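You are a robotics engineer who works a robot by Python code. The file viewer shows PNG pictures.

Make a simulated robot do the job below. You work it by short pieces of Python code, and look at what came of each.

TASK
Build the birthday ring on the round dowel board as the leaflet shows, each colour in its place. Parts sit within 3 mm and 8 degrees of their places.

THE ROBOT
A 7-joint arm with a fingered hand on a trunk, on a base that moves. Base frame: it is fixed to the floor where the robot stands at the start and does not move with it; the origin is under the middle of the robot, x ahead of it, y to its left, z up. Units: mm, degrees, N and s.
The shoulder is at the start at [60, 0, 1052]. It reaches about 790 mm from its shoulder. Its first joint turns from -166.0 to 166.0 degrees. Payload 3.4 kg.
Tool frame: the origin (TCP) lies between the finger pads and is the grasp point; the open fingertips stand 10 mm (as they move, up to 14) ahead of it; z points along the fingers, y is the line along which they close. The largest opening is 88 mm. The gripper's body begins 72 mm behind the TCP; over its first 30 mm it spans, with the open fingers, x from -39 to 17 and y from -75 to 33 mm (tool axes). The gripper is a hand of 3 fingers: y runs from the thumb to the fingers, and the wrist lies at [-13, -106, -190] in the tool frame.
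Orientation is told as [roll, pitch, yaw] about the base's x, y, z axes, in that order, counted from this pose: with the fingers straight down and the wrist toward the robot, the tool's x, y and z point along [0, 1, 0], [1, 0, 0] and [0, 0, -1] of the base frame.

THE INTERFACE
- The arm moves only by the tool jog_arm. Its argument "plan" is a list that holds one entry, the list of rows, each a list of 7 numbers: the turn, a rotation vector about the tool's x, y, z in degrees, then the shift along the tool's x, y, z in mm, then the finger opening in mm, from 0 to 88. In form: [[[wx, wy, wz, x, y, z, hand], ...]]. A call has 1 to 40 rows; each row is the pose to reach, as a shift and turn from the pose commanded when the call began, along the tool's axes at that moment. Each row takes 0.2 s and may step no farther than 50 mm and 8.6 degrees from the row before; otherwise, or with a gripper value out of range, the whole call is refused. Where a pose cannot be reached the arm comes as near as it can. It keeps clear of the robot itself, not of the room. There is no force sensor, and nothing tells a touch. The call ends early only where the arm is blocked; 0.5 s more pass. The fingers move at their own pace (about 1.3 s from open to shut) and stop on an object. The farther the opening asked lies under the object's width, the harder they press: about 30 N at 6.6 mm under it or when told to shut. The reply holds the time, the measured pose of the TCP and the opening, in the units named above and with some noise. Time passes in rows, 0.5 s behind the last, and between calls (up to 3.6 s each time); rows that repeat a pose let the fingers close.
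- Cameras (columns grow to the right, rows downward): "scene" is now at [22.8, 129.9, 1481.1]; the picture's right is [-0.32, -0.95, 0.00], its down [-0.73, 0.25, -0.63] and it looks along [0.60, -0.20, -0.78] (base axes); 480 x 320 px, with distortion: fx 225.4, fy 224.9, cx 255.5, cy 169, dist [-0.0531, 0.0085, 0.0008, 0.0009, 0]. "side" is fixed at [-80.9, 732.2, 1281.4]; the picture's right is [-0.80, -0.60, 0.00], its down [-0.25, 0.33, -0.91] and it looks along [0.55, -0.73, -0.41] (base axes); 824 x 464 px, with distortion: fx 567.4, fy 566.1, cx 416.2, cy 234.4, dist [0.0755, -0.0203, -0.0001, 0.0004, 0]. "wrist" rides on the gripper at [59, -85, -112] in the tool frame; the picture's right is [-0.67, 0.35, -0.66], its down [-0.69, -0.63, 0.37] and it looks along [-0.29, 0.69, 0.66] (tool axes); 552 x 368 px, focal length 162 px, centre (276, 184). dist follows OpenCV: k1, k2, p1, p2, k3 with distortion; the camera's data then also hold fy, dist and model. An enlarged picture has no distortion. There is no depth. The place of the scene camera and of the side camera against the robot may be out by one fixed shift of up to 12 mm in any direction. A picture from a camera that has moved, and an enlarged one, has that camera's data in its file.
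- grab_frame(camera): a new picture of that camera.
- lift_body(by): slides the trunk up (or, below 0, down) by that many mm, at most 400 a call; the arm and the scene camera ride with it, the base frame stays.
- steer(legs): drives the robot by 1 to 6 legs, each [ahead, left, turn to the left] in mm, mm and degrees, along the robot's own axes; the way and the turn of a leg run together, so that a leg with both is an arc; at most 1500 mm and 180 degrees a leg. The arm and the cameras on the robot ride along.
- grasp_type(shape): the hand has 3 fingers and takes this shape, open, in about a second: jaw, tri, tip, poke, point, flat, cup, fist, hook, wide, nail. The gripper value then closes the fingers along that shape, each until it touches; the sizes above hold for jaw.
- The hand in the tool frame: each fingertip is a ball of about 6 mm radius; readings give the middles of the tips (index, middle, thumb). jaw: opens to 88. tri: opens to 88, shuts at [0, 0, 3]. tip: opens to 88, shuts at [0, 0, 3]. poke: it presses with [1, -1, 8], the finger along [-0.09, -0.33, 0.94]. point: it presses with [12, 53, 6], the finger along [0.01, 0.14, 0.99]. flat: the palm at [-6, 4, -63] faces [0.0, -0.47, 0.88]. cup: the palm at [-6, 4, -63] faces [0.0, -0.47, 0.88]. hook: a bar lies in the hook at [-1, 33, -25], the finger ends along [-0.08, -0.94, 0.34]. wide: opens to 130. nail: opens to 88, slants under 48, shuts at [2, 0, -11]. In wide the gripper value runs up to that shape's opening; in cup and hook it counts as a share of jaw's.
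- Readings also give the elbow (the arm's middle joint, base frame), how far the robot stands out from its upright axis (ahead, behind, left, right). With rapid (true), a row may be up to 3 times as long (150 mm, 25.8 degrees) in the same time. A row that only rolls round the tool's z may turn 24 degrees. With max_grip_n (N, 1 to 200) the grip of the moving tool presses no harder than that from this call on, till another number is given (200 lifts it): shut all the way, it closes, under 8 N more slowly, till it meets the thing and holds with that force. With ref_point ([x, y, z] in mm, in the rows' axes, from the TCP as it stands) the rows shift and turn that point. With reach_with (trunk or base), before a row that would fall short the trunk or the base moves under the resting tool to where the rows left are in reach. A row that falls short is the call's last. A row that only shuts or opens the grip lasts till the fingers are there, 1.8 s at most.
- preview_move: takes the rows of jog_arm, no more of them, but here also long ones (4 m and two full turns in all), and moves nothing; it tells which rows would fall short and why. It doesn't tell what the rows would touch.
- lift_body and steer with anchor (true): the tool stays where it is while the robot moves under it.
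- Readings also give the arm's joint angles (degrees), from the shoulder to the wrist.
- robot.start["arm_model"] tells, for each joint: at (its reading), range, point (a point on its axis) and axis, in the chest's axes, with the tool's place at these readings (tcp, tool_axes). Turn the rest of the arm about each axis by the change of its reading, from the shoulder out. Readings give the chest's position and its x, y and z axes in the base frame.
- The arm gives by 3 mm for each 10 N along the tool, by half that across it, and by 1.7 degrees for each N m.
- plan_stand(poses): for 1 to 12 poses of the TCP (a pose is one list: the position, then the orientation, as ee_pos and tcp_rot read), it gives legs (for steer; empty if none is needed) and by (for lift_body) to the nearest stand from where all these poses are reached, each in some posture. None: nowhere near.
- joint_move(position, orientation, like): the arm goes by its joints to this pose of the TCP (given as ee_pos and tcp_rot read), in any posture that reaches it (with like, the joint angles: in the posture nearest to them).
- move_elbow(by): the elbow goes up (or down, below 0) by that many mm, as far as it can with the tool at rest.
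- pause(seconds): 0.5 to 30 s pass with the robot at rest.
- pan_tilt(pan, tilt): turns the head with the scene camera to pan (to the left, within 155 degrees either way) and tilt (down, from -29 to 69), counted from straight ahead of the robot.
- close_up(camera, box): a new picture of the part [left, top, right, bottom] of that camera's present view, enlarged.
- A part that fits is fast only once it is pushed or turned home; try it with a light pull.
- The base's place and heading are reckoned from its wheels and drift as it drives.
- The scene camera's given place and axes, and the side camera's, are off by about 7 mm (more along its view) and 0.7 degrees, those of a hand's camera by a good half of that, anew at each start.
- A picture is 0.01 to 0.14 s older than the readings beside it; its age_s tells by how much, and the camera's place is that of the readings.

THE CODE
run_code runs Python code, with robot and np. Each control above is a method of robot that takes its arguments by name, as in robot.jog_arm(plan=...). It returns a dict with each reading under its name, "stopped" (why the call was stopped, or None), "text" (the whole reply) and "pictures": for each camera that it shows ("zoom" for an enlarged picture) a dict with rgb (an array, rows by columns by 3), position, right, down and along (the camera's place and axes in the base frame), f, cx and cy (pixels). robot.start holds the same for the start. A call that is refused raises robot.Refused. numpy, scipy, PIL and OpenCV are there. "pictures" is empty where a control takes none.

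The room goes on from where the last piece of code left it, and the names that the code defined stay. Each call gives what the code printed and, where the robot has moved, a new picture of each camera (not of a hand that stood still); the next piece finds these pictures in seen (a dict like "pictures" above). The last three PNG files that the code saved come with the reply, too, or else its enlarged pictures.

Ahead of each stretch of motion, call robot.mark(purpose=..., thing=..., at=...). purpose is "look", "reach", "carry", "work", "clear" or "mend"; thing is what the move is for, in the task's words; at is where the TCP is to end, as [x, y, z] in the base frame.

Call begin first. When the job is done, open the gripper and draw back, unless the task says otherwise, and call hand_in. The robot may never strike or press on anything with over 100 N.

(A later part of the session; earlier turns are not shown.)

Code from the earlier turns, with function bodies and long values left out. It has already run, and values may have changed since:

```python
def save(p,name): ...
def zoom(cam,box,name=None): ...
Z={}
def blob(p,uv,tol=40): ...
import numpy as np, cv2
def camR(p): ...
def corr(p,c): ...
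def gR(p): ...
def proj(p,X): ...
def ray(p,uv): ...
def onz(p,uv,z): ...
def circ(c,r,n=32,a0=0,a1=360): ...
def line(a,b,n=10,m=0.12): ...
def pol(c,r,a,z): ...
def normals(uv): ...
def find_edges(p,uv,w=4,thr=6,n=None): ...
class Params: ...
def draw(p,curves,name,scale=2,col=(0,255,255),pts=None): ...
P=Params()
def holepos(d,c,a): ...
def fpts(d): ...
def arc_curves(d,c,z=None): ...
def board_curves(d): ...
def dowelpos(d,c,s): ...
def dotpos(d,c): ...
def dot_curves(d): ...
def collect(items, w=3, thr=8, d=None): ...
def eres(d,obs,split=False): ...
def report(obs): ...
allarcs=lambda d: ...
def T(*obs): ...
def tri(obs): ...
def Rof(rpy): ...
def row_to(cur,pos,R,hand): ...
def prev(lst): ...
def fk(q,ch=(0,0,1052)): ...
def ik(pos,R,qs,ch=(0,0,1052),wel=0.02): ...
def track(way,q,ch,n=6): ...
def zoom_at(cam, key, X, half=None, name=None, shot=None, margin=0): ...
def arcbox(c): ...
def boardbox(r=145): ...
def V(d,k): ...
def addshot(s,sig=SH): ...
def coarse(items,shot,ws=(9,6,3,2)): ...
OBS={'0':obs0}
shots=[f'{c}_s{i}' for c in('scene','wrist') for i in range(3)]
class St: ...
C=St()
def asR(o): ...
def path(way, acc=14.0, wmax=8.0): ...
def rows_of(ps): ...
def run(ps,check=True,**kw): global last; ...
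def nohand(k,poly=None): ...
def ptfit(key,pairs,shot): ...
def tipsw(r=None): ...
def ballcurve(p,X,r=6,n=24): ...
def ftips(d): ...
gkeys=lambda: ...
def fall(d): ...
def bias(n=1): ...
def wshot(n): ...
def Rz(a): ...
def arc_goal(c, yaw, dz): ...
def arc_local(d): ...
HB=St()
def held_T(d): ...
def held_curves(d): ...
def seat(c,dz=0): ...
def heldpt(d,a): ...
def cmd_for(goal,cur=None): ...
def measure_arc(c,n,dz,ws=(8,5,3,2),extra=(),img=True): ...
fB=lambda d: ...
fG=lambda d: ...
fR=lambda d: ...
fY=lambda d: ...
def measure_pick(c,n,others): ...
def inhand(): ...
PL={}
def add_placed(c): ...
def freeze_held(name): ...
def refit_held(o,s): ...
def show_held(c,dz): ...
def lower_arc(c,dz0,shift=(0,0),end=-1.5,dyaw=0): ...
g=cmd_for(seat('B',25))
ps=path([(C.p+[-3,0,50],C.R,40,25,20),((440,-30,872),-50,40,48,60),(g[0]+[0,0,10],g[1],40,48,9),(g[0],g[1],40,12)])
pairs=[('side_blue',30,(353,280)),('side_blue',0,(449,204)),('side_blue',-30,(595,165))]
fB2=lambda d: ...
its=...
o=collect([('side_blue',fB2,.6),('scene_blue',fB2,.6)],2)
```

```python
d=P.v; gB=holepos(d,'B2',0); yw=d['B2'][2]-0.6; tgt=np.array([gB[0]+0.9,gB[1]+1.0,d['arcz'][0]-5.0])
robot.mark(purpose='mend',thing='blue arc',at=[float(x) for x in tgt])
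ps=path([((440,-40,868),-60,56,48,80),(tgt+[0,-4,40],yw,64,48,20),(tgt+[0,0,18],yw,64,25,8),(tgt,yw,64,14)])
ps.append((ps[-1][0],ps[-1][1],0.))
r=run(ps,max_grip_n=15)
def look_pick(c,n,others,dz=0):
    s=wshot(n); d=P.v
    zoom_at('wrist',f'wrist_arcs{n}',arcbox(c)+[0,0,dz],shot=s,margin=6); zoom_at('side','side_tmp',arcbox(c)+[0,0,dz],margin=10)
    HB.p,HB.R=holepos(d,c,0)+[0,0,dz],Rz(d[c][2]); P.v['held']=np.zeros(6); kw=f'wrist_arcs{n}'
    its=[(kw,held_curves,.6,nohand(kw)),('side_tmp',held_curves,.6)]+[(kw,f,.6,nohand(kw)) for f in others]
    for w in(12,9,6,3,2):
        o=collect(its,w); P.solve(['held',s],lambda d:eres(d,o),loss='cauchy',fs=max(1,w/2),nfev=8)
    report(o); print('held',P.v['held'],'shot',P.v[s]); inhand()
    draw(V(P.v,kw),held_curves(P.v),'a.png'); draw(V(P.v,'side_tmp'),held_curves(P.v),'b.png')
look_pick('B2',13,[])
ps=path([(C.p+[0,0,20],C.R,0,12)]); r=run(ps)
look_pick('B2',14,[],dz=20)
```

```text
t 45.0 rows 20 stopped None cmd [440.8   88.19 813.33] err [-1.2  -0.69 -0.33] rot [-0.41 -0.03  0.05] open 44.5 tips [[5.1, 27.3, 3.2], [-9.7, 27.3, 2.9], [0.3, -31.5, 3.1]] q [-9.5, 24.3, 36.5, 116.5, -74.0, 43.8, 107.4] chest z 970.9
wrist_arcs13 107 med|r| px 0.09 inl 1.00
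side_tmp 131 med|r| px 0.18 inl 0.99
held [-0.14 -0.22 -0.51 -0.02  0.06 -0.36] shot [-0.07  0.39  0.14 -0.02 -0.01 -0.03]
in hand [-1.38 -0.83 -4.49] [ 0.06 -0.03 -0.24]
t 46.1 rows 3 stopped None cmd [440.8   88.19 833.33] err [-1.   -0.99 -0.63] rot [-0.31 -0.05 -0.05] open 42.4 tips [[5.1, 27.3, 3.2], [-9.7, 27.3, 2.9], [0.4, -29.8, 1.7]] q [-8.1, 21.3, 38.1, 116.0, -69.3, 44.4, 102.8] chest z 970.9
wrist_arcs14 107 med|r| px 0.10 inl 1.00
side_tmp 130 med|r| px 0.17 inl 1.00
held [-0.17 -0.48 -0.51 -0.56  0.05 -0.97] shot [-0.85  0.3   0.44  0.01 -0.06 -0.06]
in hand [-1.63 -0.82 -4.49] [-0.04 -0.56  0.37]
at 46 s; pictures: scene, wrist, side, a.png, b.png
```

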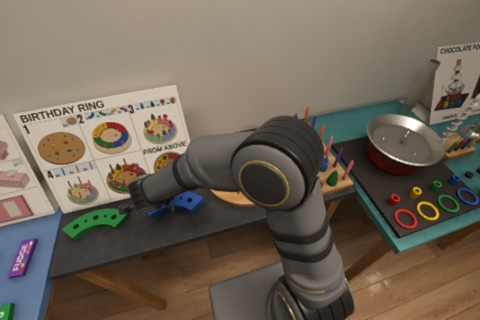

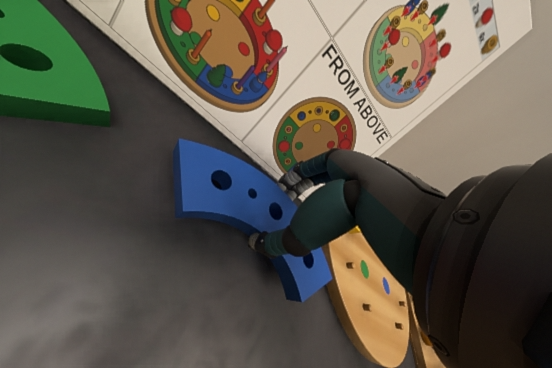

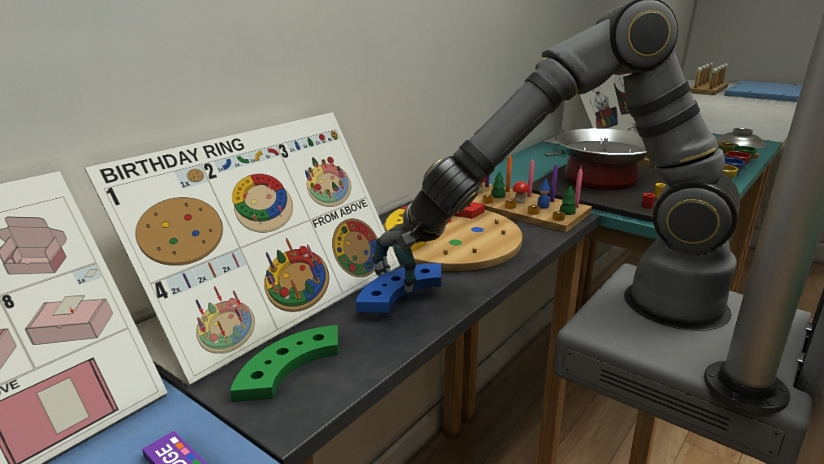

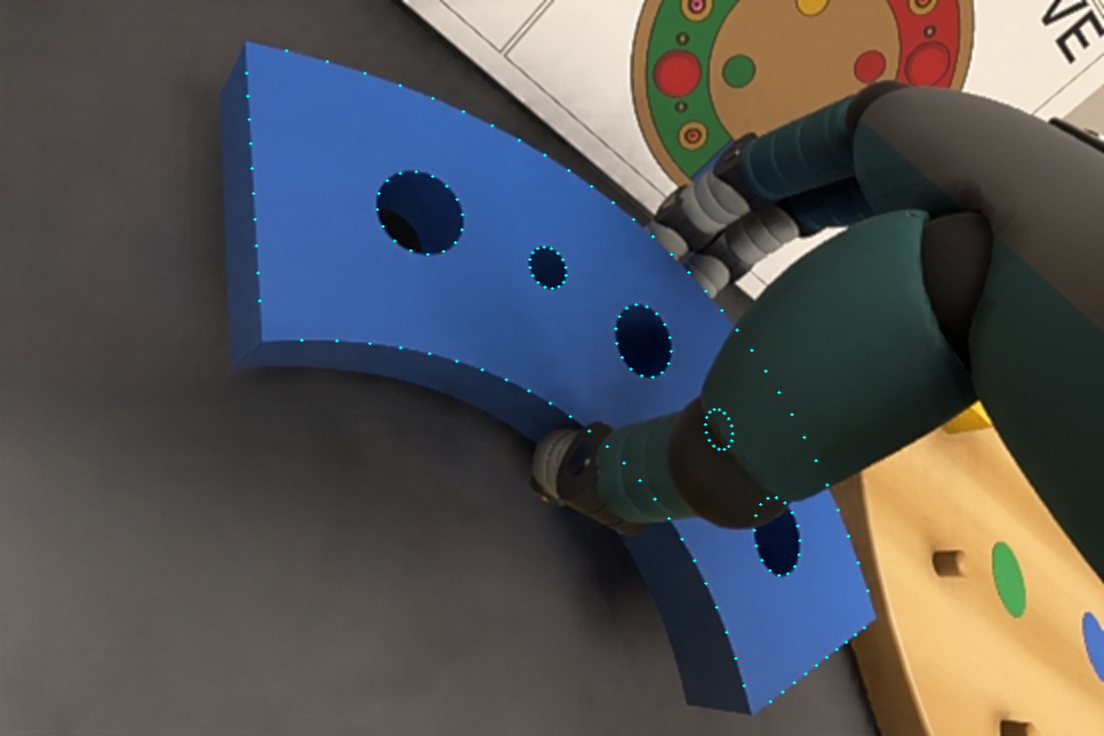

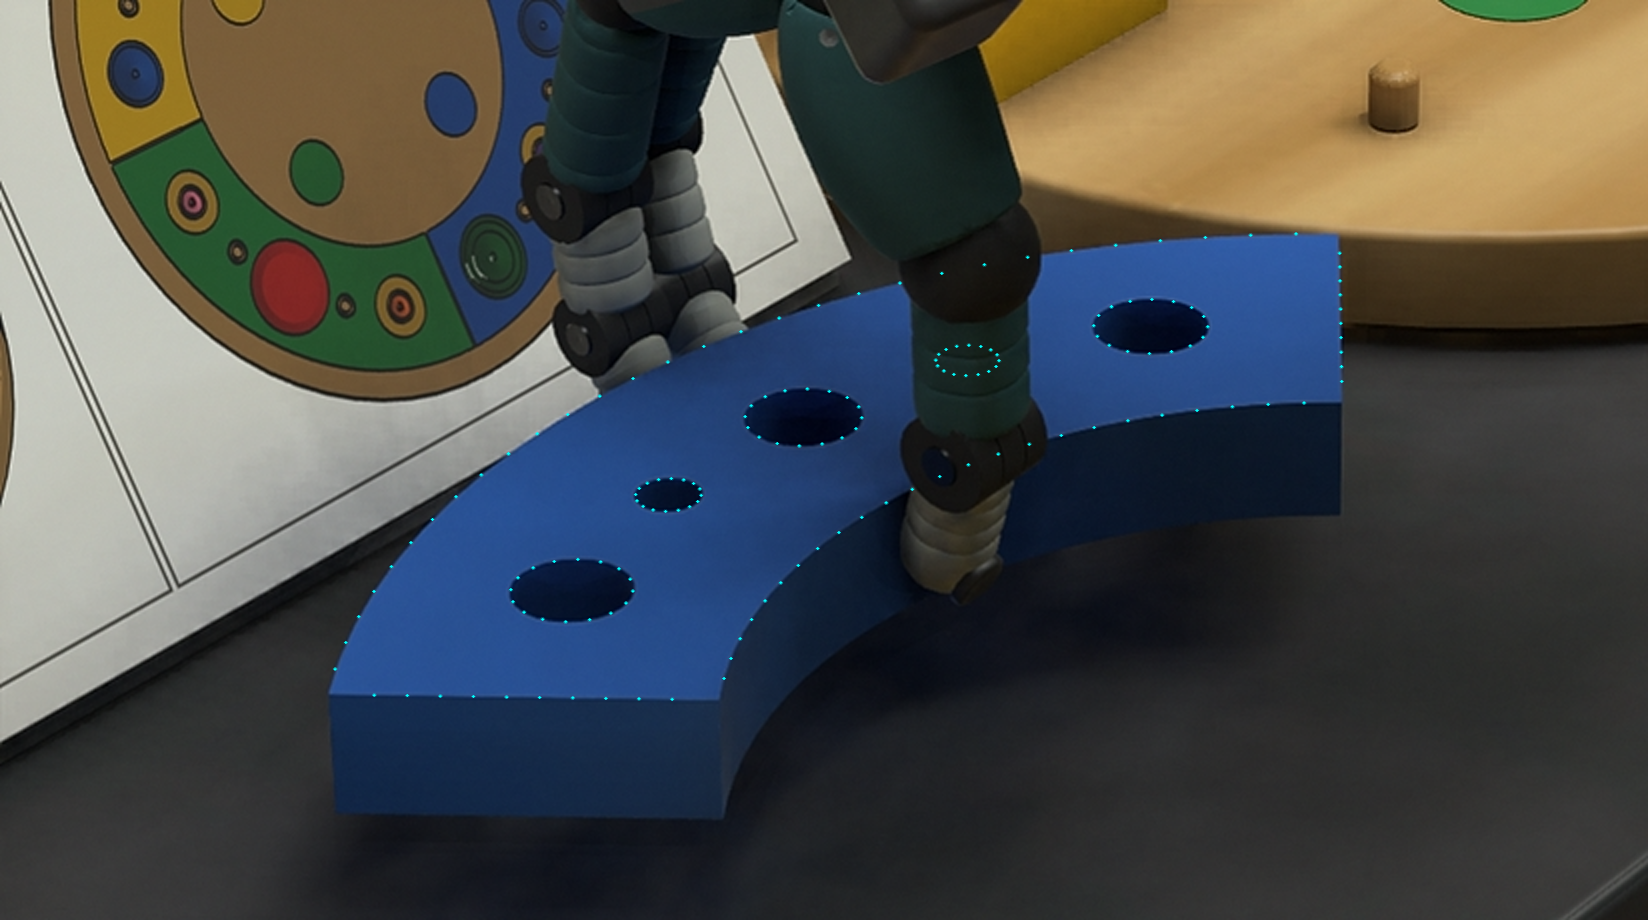

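```python
g=cmd_for(seat('B',25)); print(g[0])
ps=path([(C.p+[-2,0,36],C.R,0,22,18),((436,-35,872),-52,0,45,60),(g[0]+[0,0,9],g[1],0,45,8),(g[0],g[1],0,12)],acc=11)
robot.mark(purpose='carry',thing='blue arc',at=[float(x) for x in g[0]-[0,0,25]])
r=run(ps)
o=measure_arc('B',15,25,extra=[PL['R']]); inhand(); show_held('B',25)
```

```text
[ 423.92 -233.8   858.71]
t 50.4 rows 19 stopped None cmd [ 423.92 -233.8   858.71] err [ 0.08 -1.9   1.79] rot [-0.05 -0.14  0.08] open 42.2 tips [[4.3, 26.1, 3.2], [-9.1, 26.6, 4.5], [-0.5, -30.2, 2.8]] q [12.9, 25.9, 15.3, 98.3, -30.5, 87.1, 148.7] chest z 971.1
wrist_h15 51 med|r| px 0.22 inl 1.00
wrist_h15 64 med|r| px 0.36 inl 0.92
wrist_h15b 103 med|r| px 0.12 inl 1.00
side_h15 138 med|r| px 0.13 inl 0.97
wrist_h15b 24 med|r| px 0.26 inl 1.00
held [ 1.45 -2.45  2.17 -1.17 -1.58  1.28] local [0.66 2.77 2.17] [1.94 0.32 1.28] shot [-0.65 -0.51  0.45  0.03  0.03  0.07]
in hand [ 1.16 -0.14 -6.63] [ 0.28  1.38 -0.91]
off seat (radial,tang,up) [0.66 2.77 2.17] turn [1.94 0.32 1.28]
at 50 s; pictures: scene, wrist, side, a.png, b.png
```

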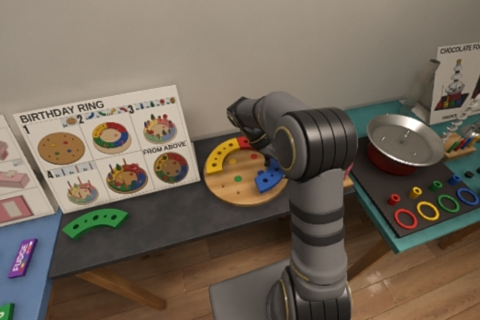

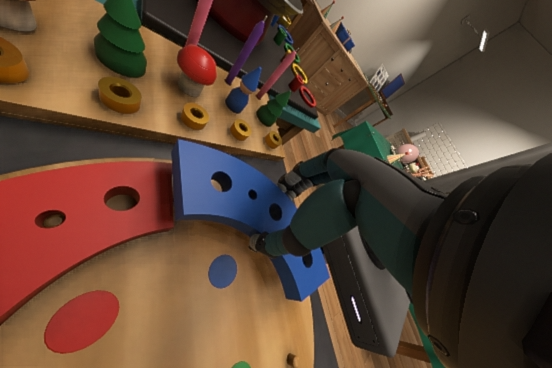

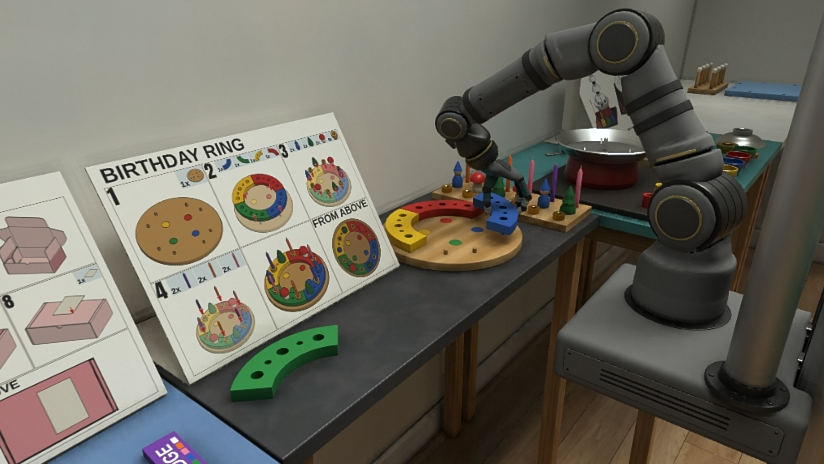

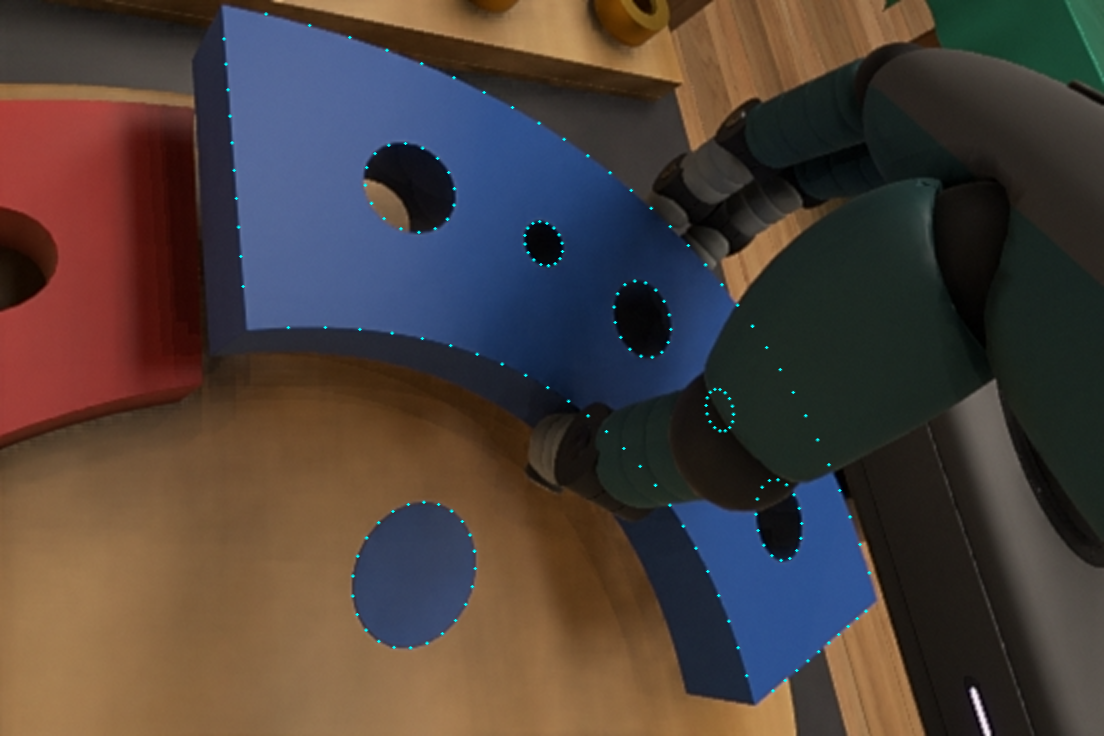

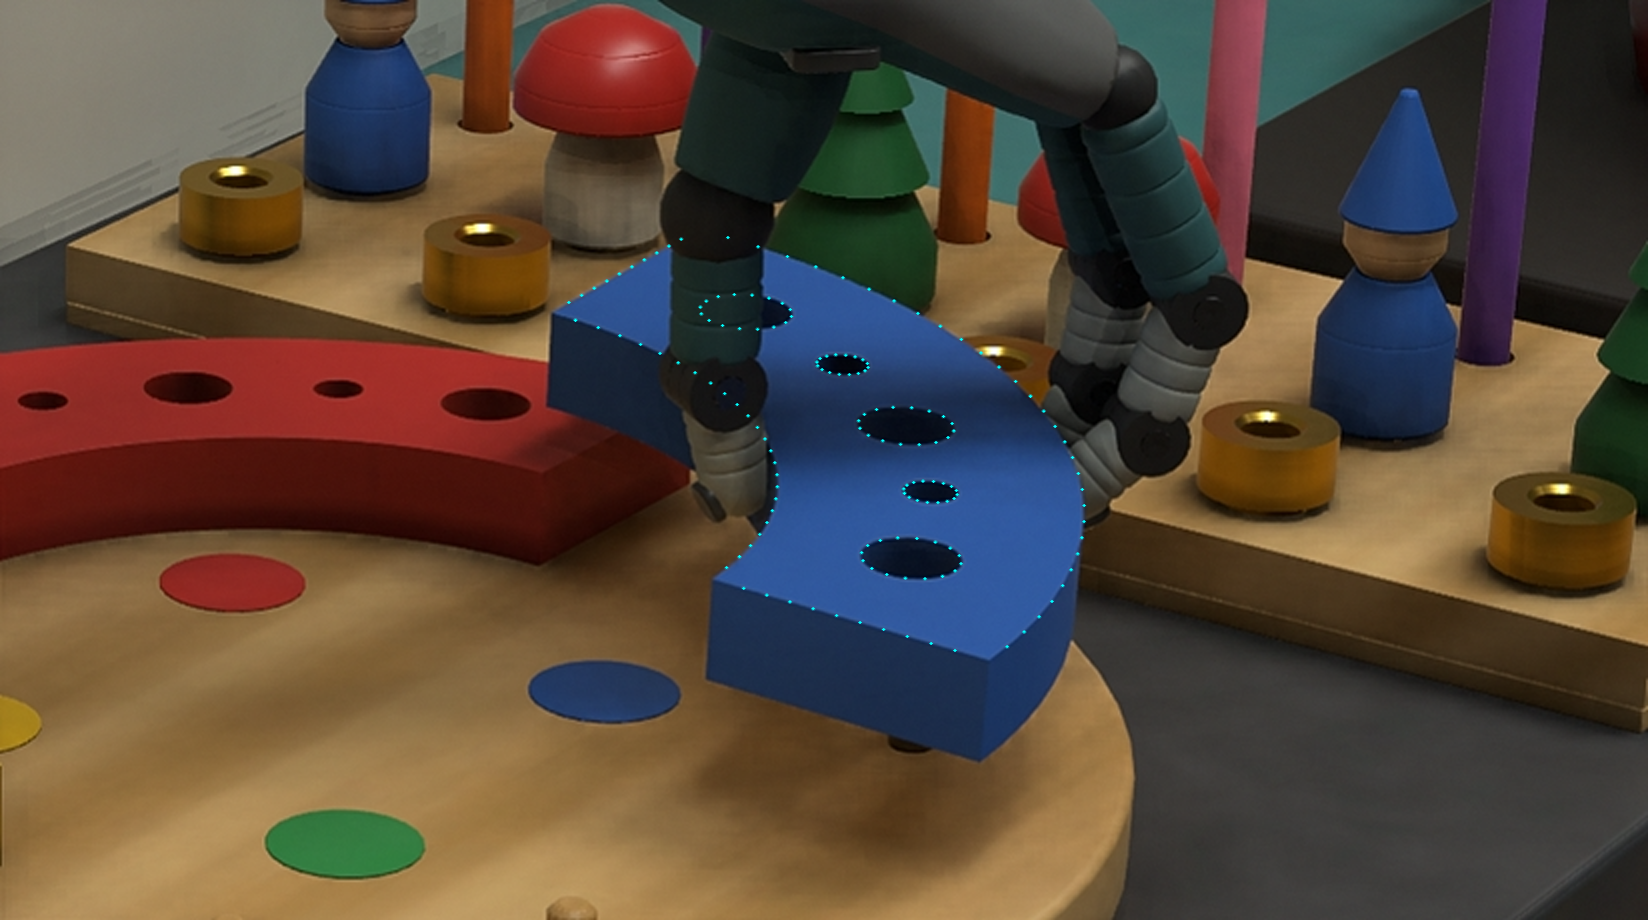

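```python
o=measure_arc('B',16,25,extra=[PL['R']],img=False); show_held('B',25)
print(Z['wrist_h15']['position'],Z['wrist_h16']['position'],Z['wrist_h15']['age_s'],Z['wrist_h16']['age_s'])
# camera place in the tool frame, from the fitted shots and the commanded poses
L={3:0,5:2,8:6,9:7,10:8,12:11,13:12,14:13,15:14,16:14}
for n,i in L.items():
    k=[k for k in Z if Z[k].get('shot')==f'wrist_s{n}'][0]; p=V(P.v,k)
    print(n,p['position'],C.log[i][0],C.log[i][1])
```

```text
wrist_h16 51 med|r| px 0.21 inl 1.00
wrist_h16 64 med|r| px 0.36 inl 0.92
wrist_h16b 105 med|r| px 0.12 inl 1.00
side_h16 138 med|r| px 0.13 inl 0.97
wrist_h16b 24 med|r| px 0.26 inl 1.00
held [ 1.45 -2.45  2.18 -1.17 -1.58  1.28] local [0.67 2.77 2.18] [1.94 0.32 1.28] shot [-0.65 -0.51  0.44  0.03  0.03  0.07]
off seat (radial,tang,up) [0.67 2.77 2.18] turn [1.94 0.32 1.28]
[ 525.3 -216.8  973.6] [ 525.3 -216.8  973.6] 0.046 0.046
3 [292.22 168.48 973.71] [376.47 107.49 865.  ] [-0.97  0.11 -0.6 ]
5 [469.22 -99.15 960.45] [571.95 -83.69 850.79] [-0.05 -0.61  0.41]
8 [292.91 376.05 924.68] [377.26 314.95 814.26] [-1.26  0.85  0.34]
9 [ 554.5  -132.61  968.51] [ 572.64 -234.34  859.25] [-0.94  0.44  0.45]
10 [ 559.39 -129.23  942.2 ] [ 574.76 -232.16  833.03] [-0.06 -0.44 -0.23]
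12 [ 525.68 -215.07  969.63] [ 424.37 -232.04  859.53] [-0.87 -0.66  0.17]
13 [366.31 159.68 921.13] [440.8   88.19 813.33] [-1.2  -0.69 -0.33]
14 [366.29 159.56 941.14] [440.8   88.19 833.33] [-1.   -0.99 -0.63]
15 [ 525.69 -217.86  970.27] [ 423.92 -233.8   858.71] [ 0.08 -1.9   1.79]
16 [ 525.69 -217.85  970.27] [ 423.92 -233.8   858.71] [ 0.08 -1.9   1.79]
at 50 s; pictures: 195_zoom.png, 197_zoom.png, 199_zoom.png
```

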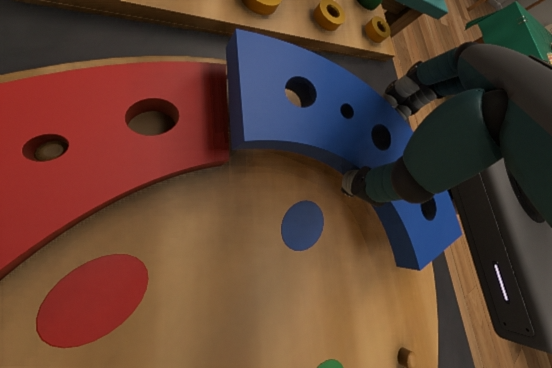

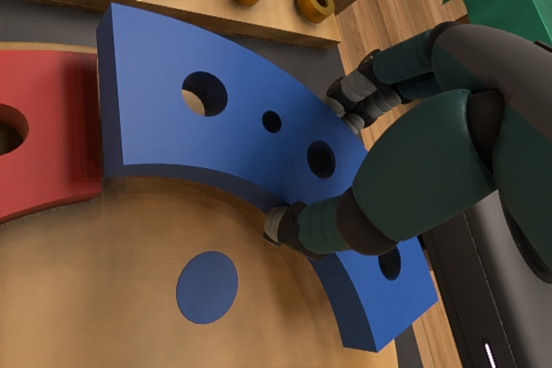

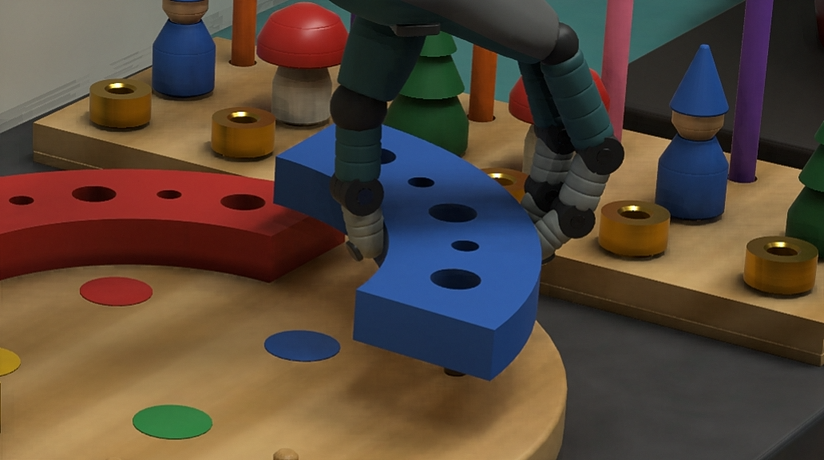

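```python
def gseat(c,dz,rad_=0,tan_=0,dyaw=0):
    p,R=seat(c,dz); return cmd_for((p+R@[rad_,tan_,0],Rz(dyaw)@R))
ps=[(*gseat('B',25,1.5,0.5),0.),(*gseat('B',21,2.5,-0.3),0.),(*gseat('B',16.5,2.5,-0.3),0.),(*gseat('B',13.5,1.5,-0.2),0.)]
r=run(ps)
o=measure_arc('B',17,13.5,extra=[PL['R']],ws=(12,8,5,3,2)); inhand(); show_held('B',13.5)
```

```text
t 51.6 rows 4 stopped None cmd [ 421.09 -232.09  845.08] err [ 0.81 -0.61 -0.08] rot [-0.2   0.24  0.25] open 41.6 tips [[4.3, 26.1, 3.2], [-9.1, 26.6, 4.5], [-0.5, -30.2, 2.8]] q [12.7, 28.5, 15.0, 97.6, -29.6, 87.1, 149.0] chest z 971.1
wrist_h17 39 med|r| px 0.18 inl 1.00
wrist_h17 46 med|r| px 0.35 inl 0.80
wrist_h17b 107 med|r| px 0.11 inl 1.00
side_h17 135 med|r| px 0.16 inl 0.98
wrist_h17b 21 med|r| px 0.34 inl 1.00
held [-0.79 -0.39 -0.87 -0.08  0.16 -0.09] local [ 0.84 -0.27 -0.87] [-0.05 -0.17 -0.09] shot [ 1.51 -1.25 -0.68  0.04  0.06  0.01]
in hand [ 1.1  -0.8  -5.77] [ 0.11  1.33 -0.81]
off seat (radial,tang,up) [ 0.84 -0.27 -0.87] turn [-0.05 -0.17 -0.09]
at 52 s; pictures: scene, wrist, side, a.png, b.png
```

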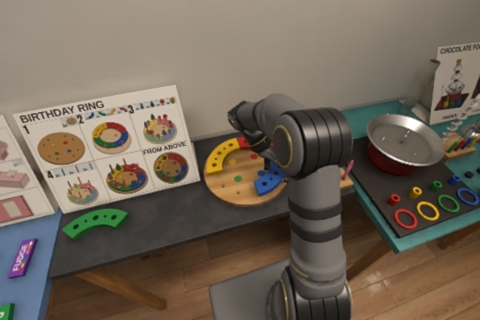

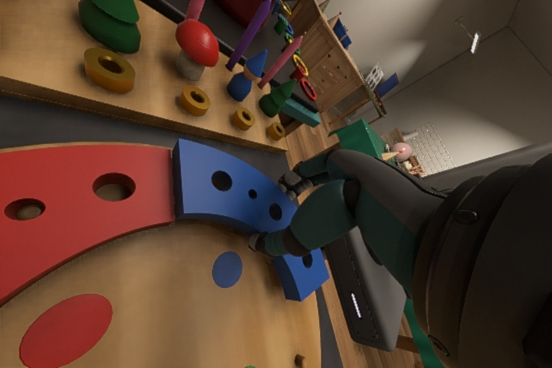

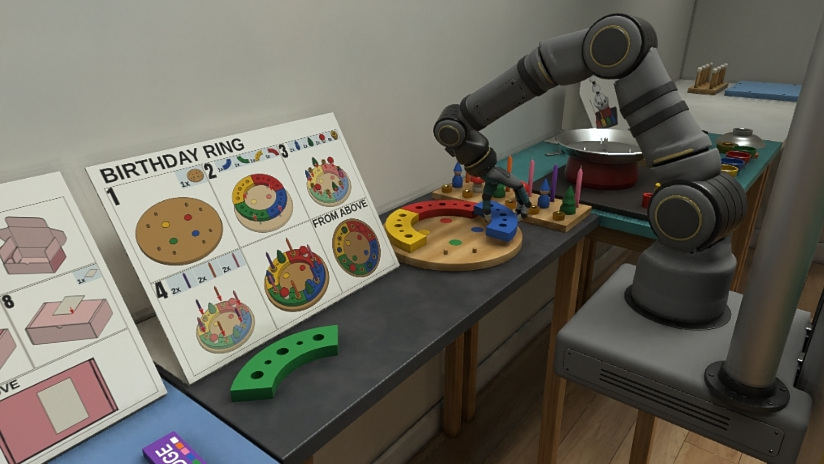

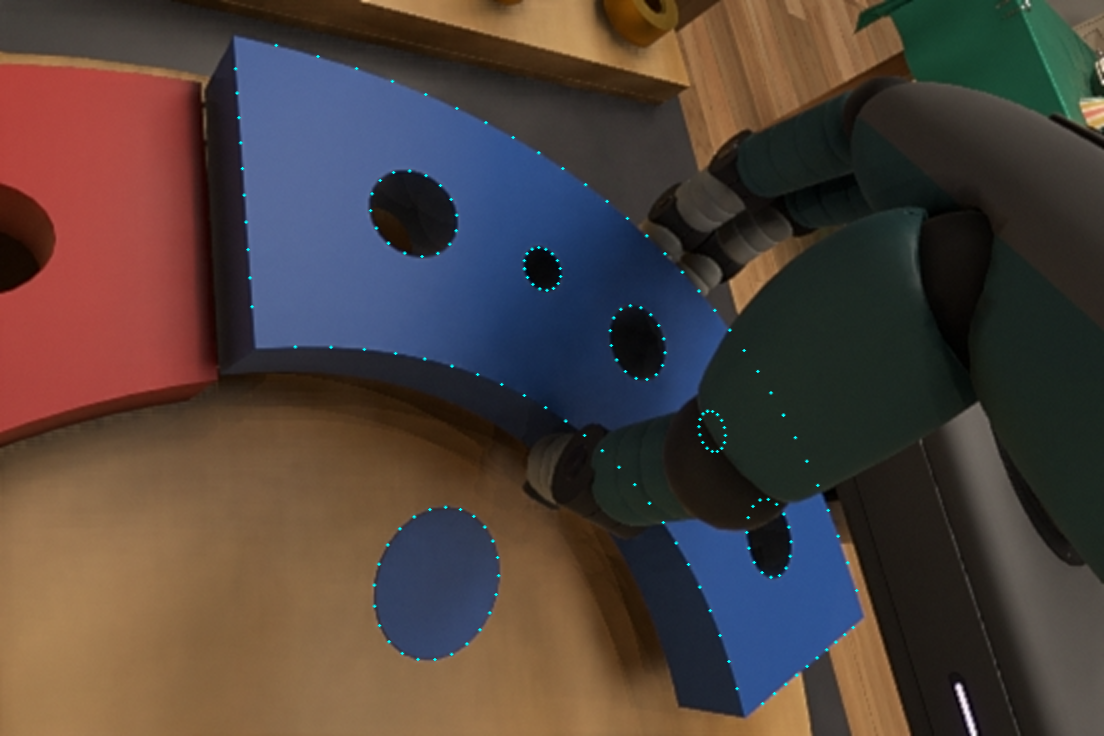

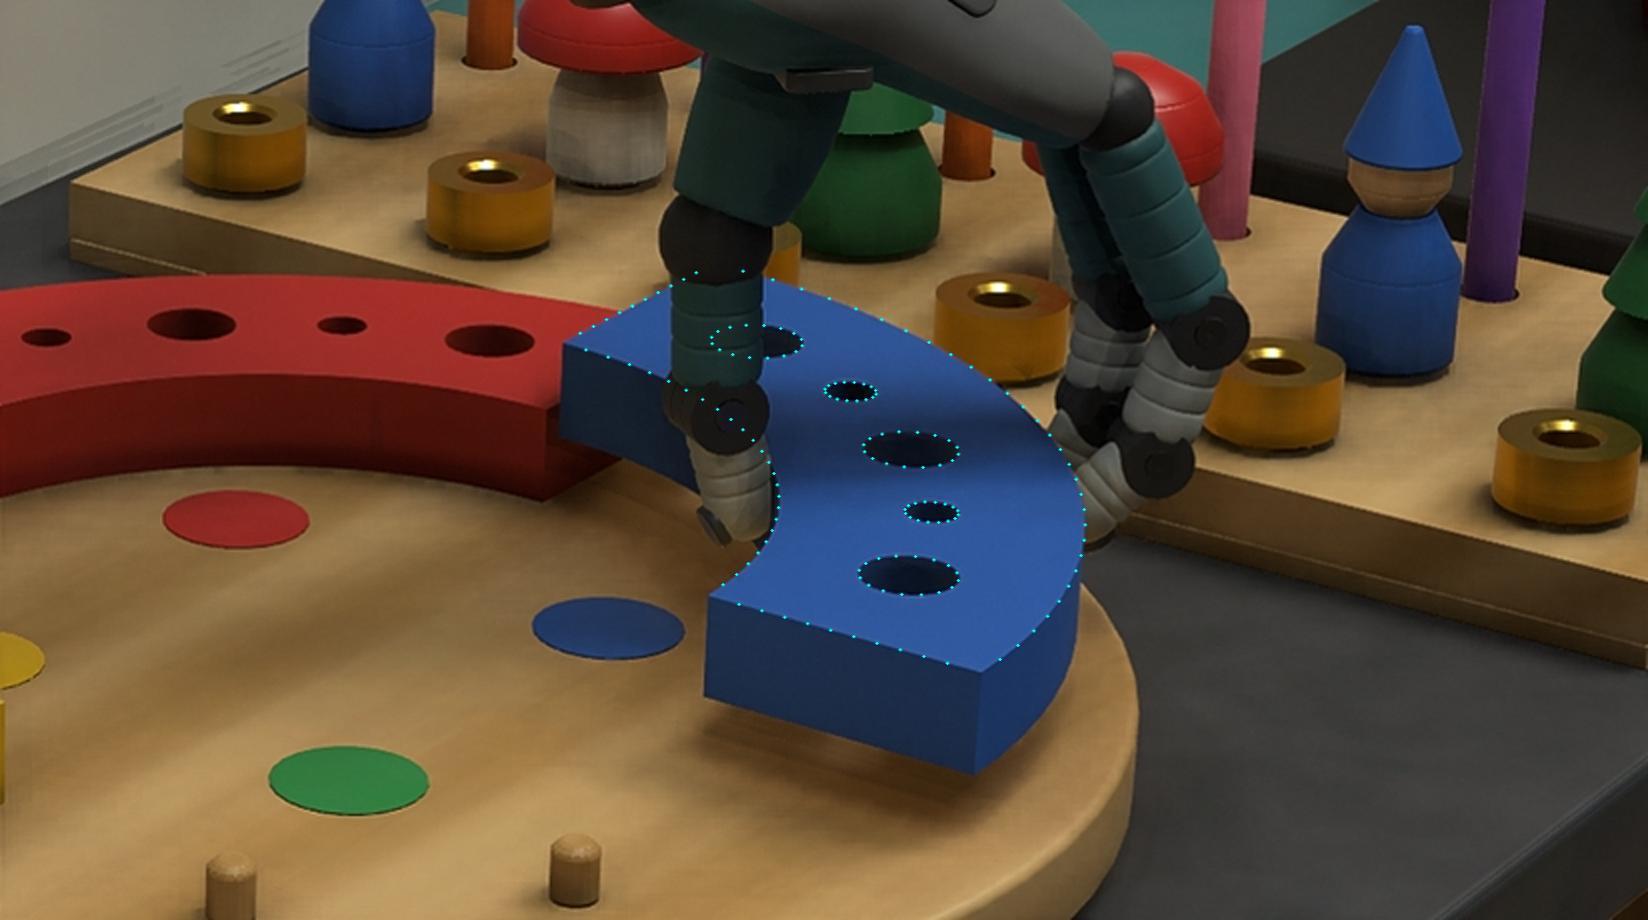

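```python
ps=[(*gseat('B',z,0.1,0.0,0.2),0.) for z in(11.5,8.5,4,-1.5)]
r=run(ps)
o=measure_arc('B',18,0,extra=[PL['R']]); show_held('B',0)
```

```text
t 52.8 rows 4 stopped None cmd [ 421.82 -231.77  830.94] err [ 0.08 -0.43  1.86] rot [-0.21  0.32  0.05] open 41.8 tips [[4.3, 26.1, 3.2], [-9.8, 26.0, 1.8], [1.6, -30.7, 3.1]] q [12.3, 29.9, 14.7, 98.1, -29.9, 85.3, 150.1] chest z 971.2
wrist_h18 33 med|r| px 0.16 inl 1.00
wrist_h18 50 med|r| px 0.24 inl 0.92
wrist_h18b 107 med|r| px 0.10 inl 1.00
side_h18 135 med|r| px 0.14 inl 0.98
wrist_h18b 18 med|r| px 0.39 inl 1.00
held [-0.36  0.3  -0.05  0.07 -0.05 -1.18] local [ 0.05 -0.46 -0.05] [-0.01  0.08 -1.18] shot [-0.2  -0.74  0.22  0.08  0.02 -0.05]
off seat (radial,tang,up) [ 0.05 -0.46 -0.05] turn [-0.01  0.08 -1.18]
at 53 s; pictures: scene, wrist, side, a.png, b.png
```

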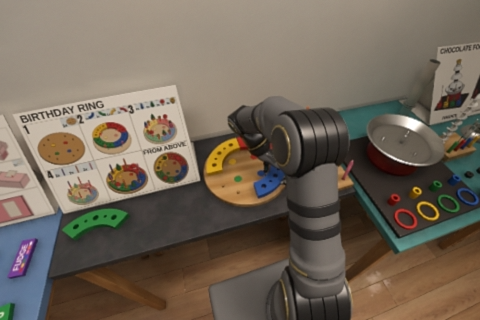

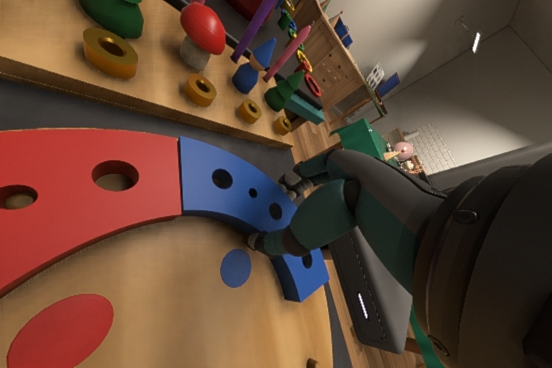

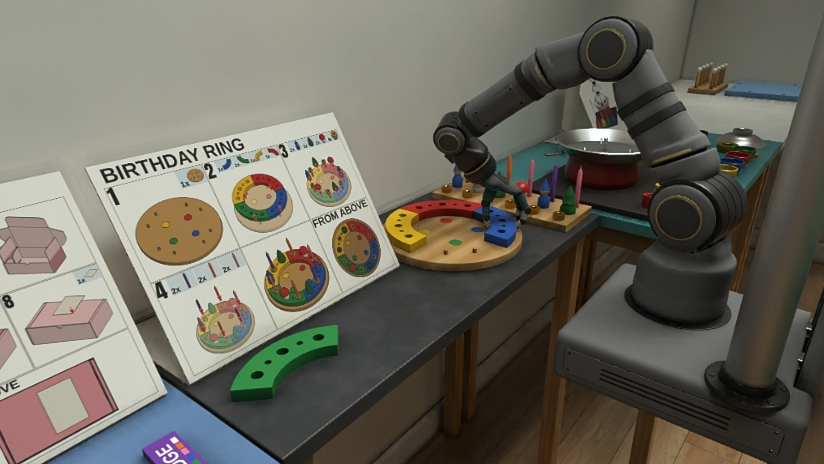

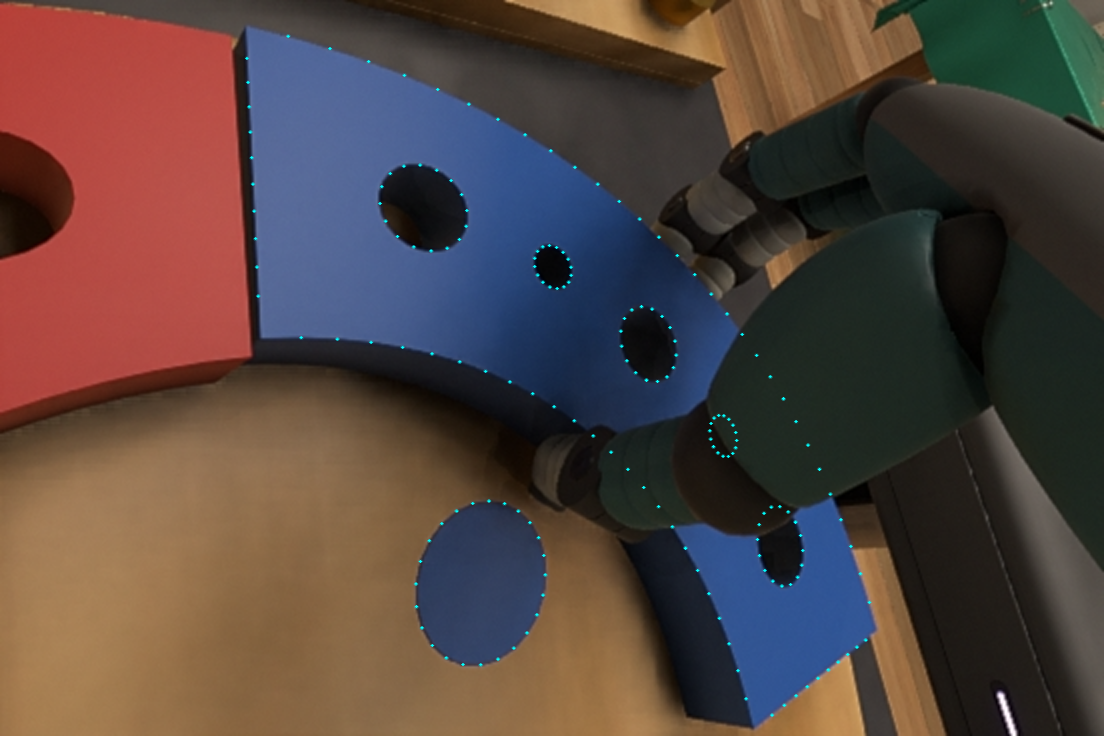

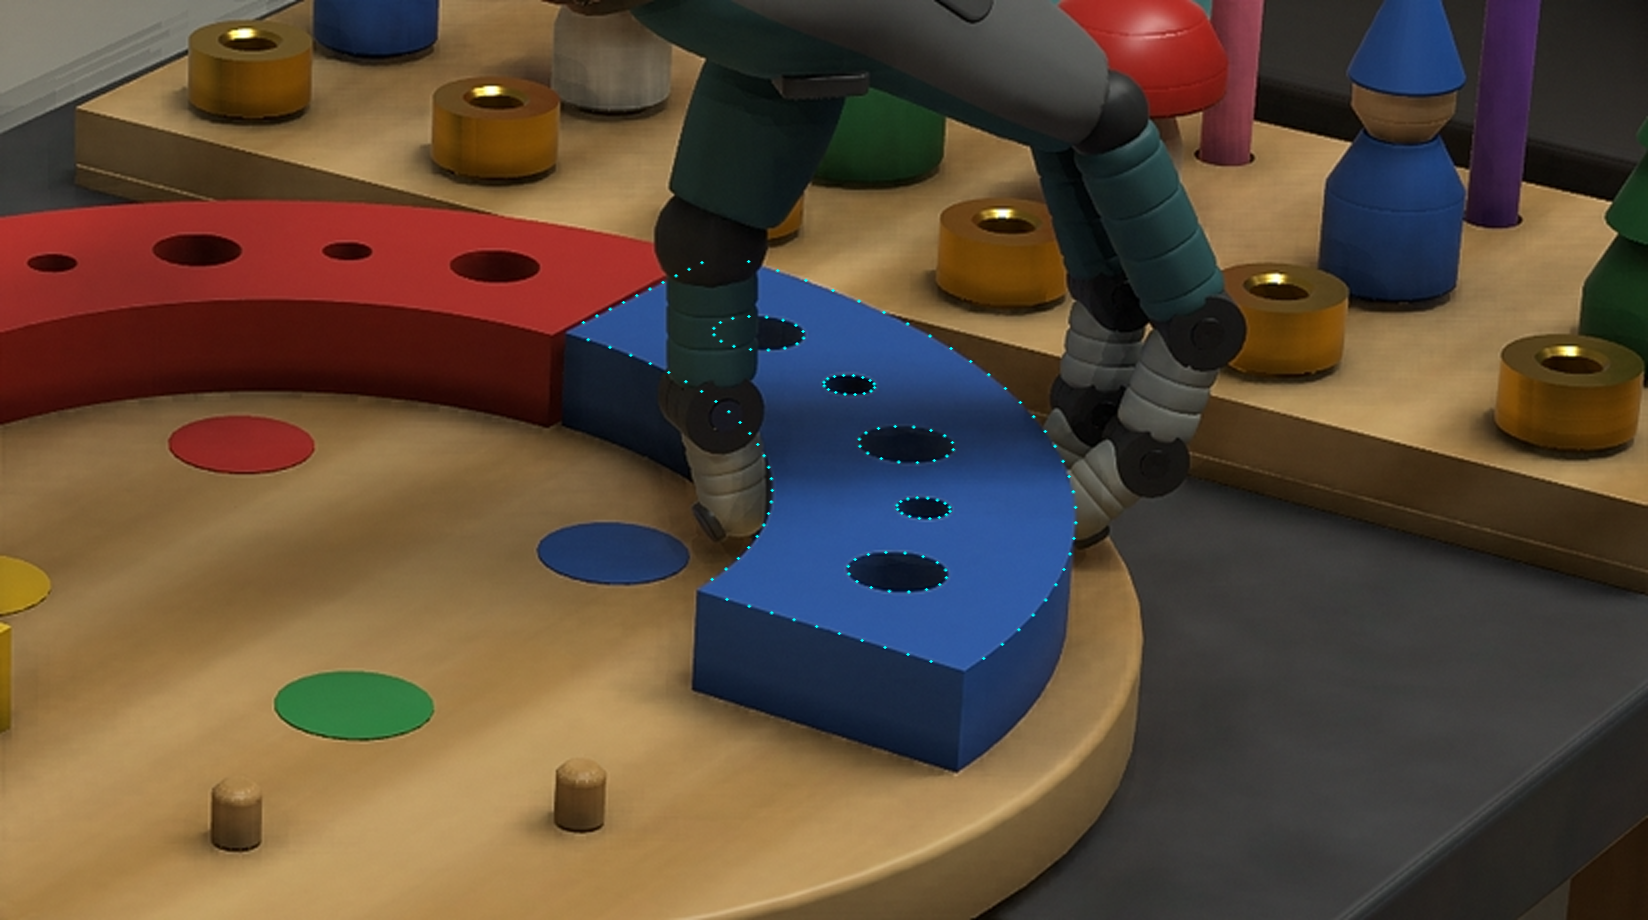

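```python
robot.mark(purpose='work',thing='blue arc',at=[float(x) for x in C.p])
p,R=held_T(P.v); g=cmd_for((p+R@[0,0.7,1.6],Rz(1.9)@R))
r=run([(g[0],g[1],0.)])
o=measure_arc('B',19,0,extra=[PL['R']],img=False); show_held('B',0)
Z['wrist_tray19']=zoom('wrist',[60,0,320,160],'a.png'); Z['wrist_tray19']['shot']='wrist_s19'
```

```text
t 53.4 rows 1 stopped None cmd [ 422.3  -232.32  832.54] err [ 0.4   0.62 -1.24] rot [-0.22  0.03 -0.04] open 41.8 tips [[4.6, 25.5, 2.7], [-9.8, 26.0, 1.8], [0.8, -31.1, 2.4]] q [12.4, 29.4, 14.8, 98.9, -30.6, 84.4, 148.9] chest z 971.1
wrist_h19 34 med|r| px 0.14 inl 1.00
wrist_h19 52 med|r| px 0.35 inl 0.88
wrist_h19b 101 med|r| px 0.11 inl 1.00
side_h19 139 med|r| px 0.15 inl 0.96
wrist_h19b 18 med|r| px 0.29 inl 1.00
held [ 0.17 -0.38 -0.06  0.06 -0.05 -0.45] local [ 0.15  0.39 -0.06] [-0.01  0.08 -0.45] shot [-0.2  -0.31  0.61  0.02  0.01 -0.03]
off seat (radial,tang,up) [ 0.15  0.39 -0.06] turn [-0.01  0.08 -0.45]
at 53 s; pictures: scene, wrist, side, a.png
```

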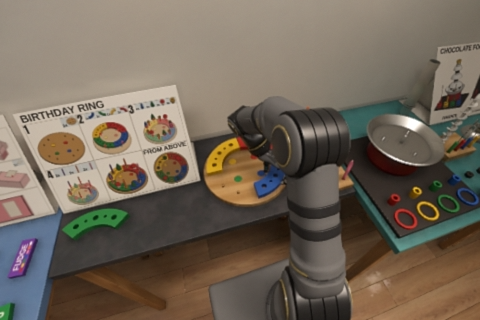

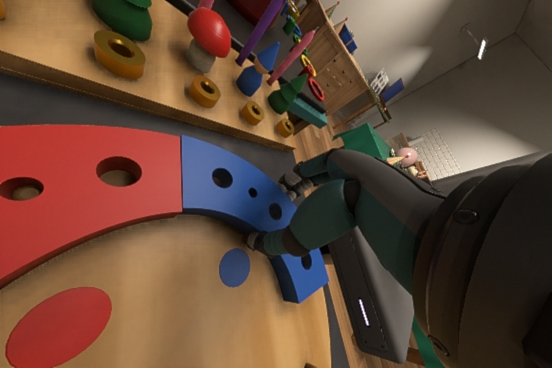

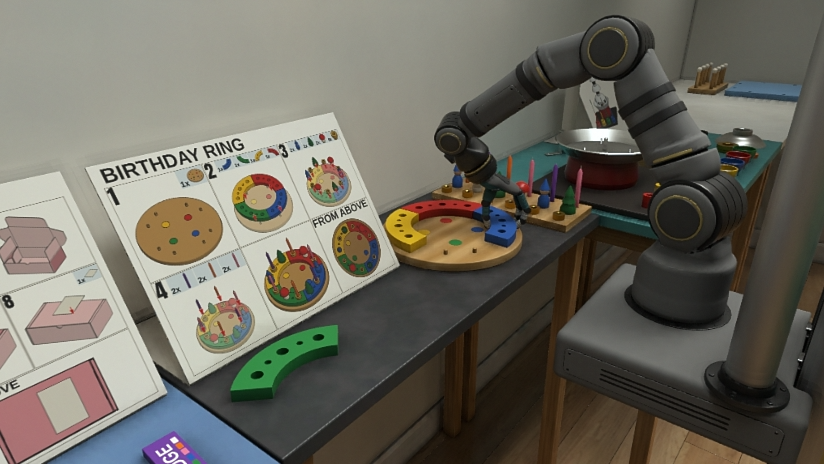

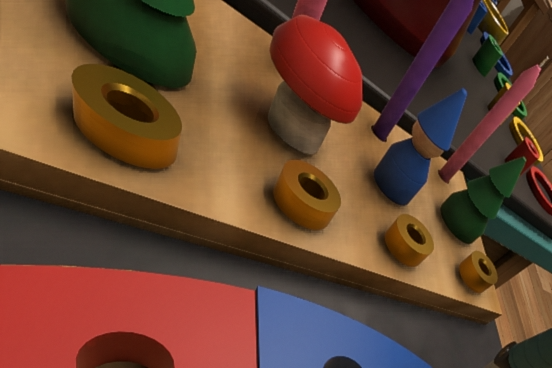

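```python
robot.mark(purpose='clear',thing='blue arc',at=[float(x) for x in C.p+[0,0,35]])
r=run([(C.p,C.R,62.)])
d=P.v; gG=holepos(d,'G',0); yw=d['G'][2]-0.3; tgt=np.array([gG[0]+0.9,gG[1]+1.0,d['arcz'][0]-5.2])
robot.mark(purpose='reach',thing='green arc',at=[float(x) for x in tgt])
ps=path([(C.p+[0,0,38],C.R,62,30,16),((430,40,872),-55,62,48,100),(tgt+[-2,-8,45],yw,62,48,30),(tgt+[0,0,20],yw,62,25,10),(tgt,yw,62,14)])
ps.append((ps[-1][0],ps[-1][1],0.))
r=run(ps,max_grip_n=15)
look_pick('G',20,[])
```

```text
t 54.8 rows 1 stopped None cmd [ 422.3  -232.32  832.54] err [ 0.4   0.42 -1.64] rot [-0.15  0.1  -0.24] open 63.1 tips [[5.1, 36.8, 3.5], [-9.6, 35.3, 2.8], [-0.3, -37.8, 3.0]] q [12.3, 29.4, 14.7, 98.9, -30.6, 84.5, 148.9] chest z 971.1
t 61.7 rows 23 stopped None cmd [456.63 312.7  813.13] err [ 1.67 -0.2  -1.53] rot [ 0.1  -0.2   0.16] open 42.0 tips [[5.0, 25.7, 3.5], [-8.8, 26.1, 3.1], [0.9, -31.1, 2.0]] q [-38.7, 60.7, 38.3, 57.9, -74.3, 65.4, 88.8] chest z 970.8
wrist_arcs20 109 med|r| px 0.10 inl 1.00
side_tmp 135 med|r| px 0.22 inl 0.99
held [-0.21 -0.42  0.54  0.54 -0.07 -0.32] shot [-0.31  1.05  0.14 -0.05 -0.03 -0.02]
in hand [-1.45 -1.08 -5.74] [-0.06  0.54  0.02]
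at 62 s; pictures: scene, wrist, side, a.png, b.png
```

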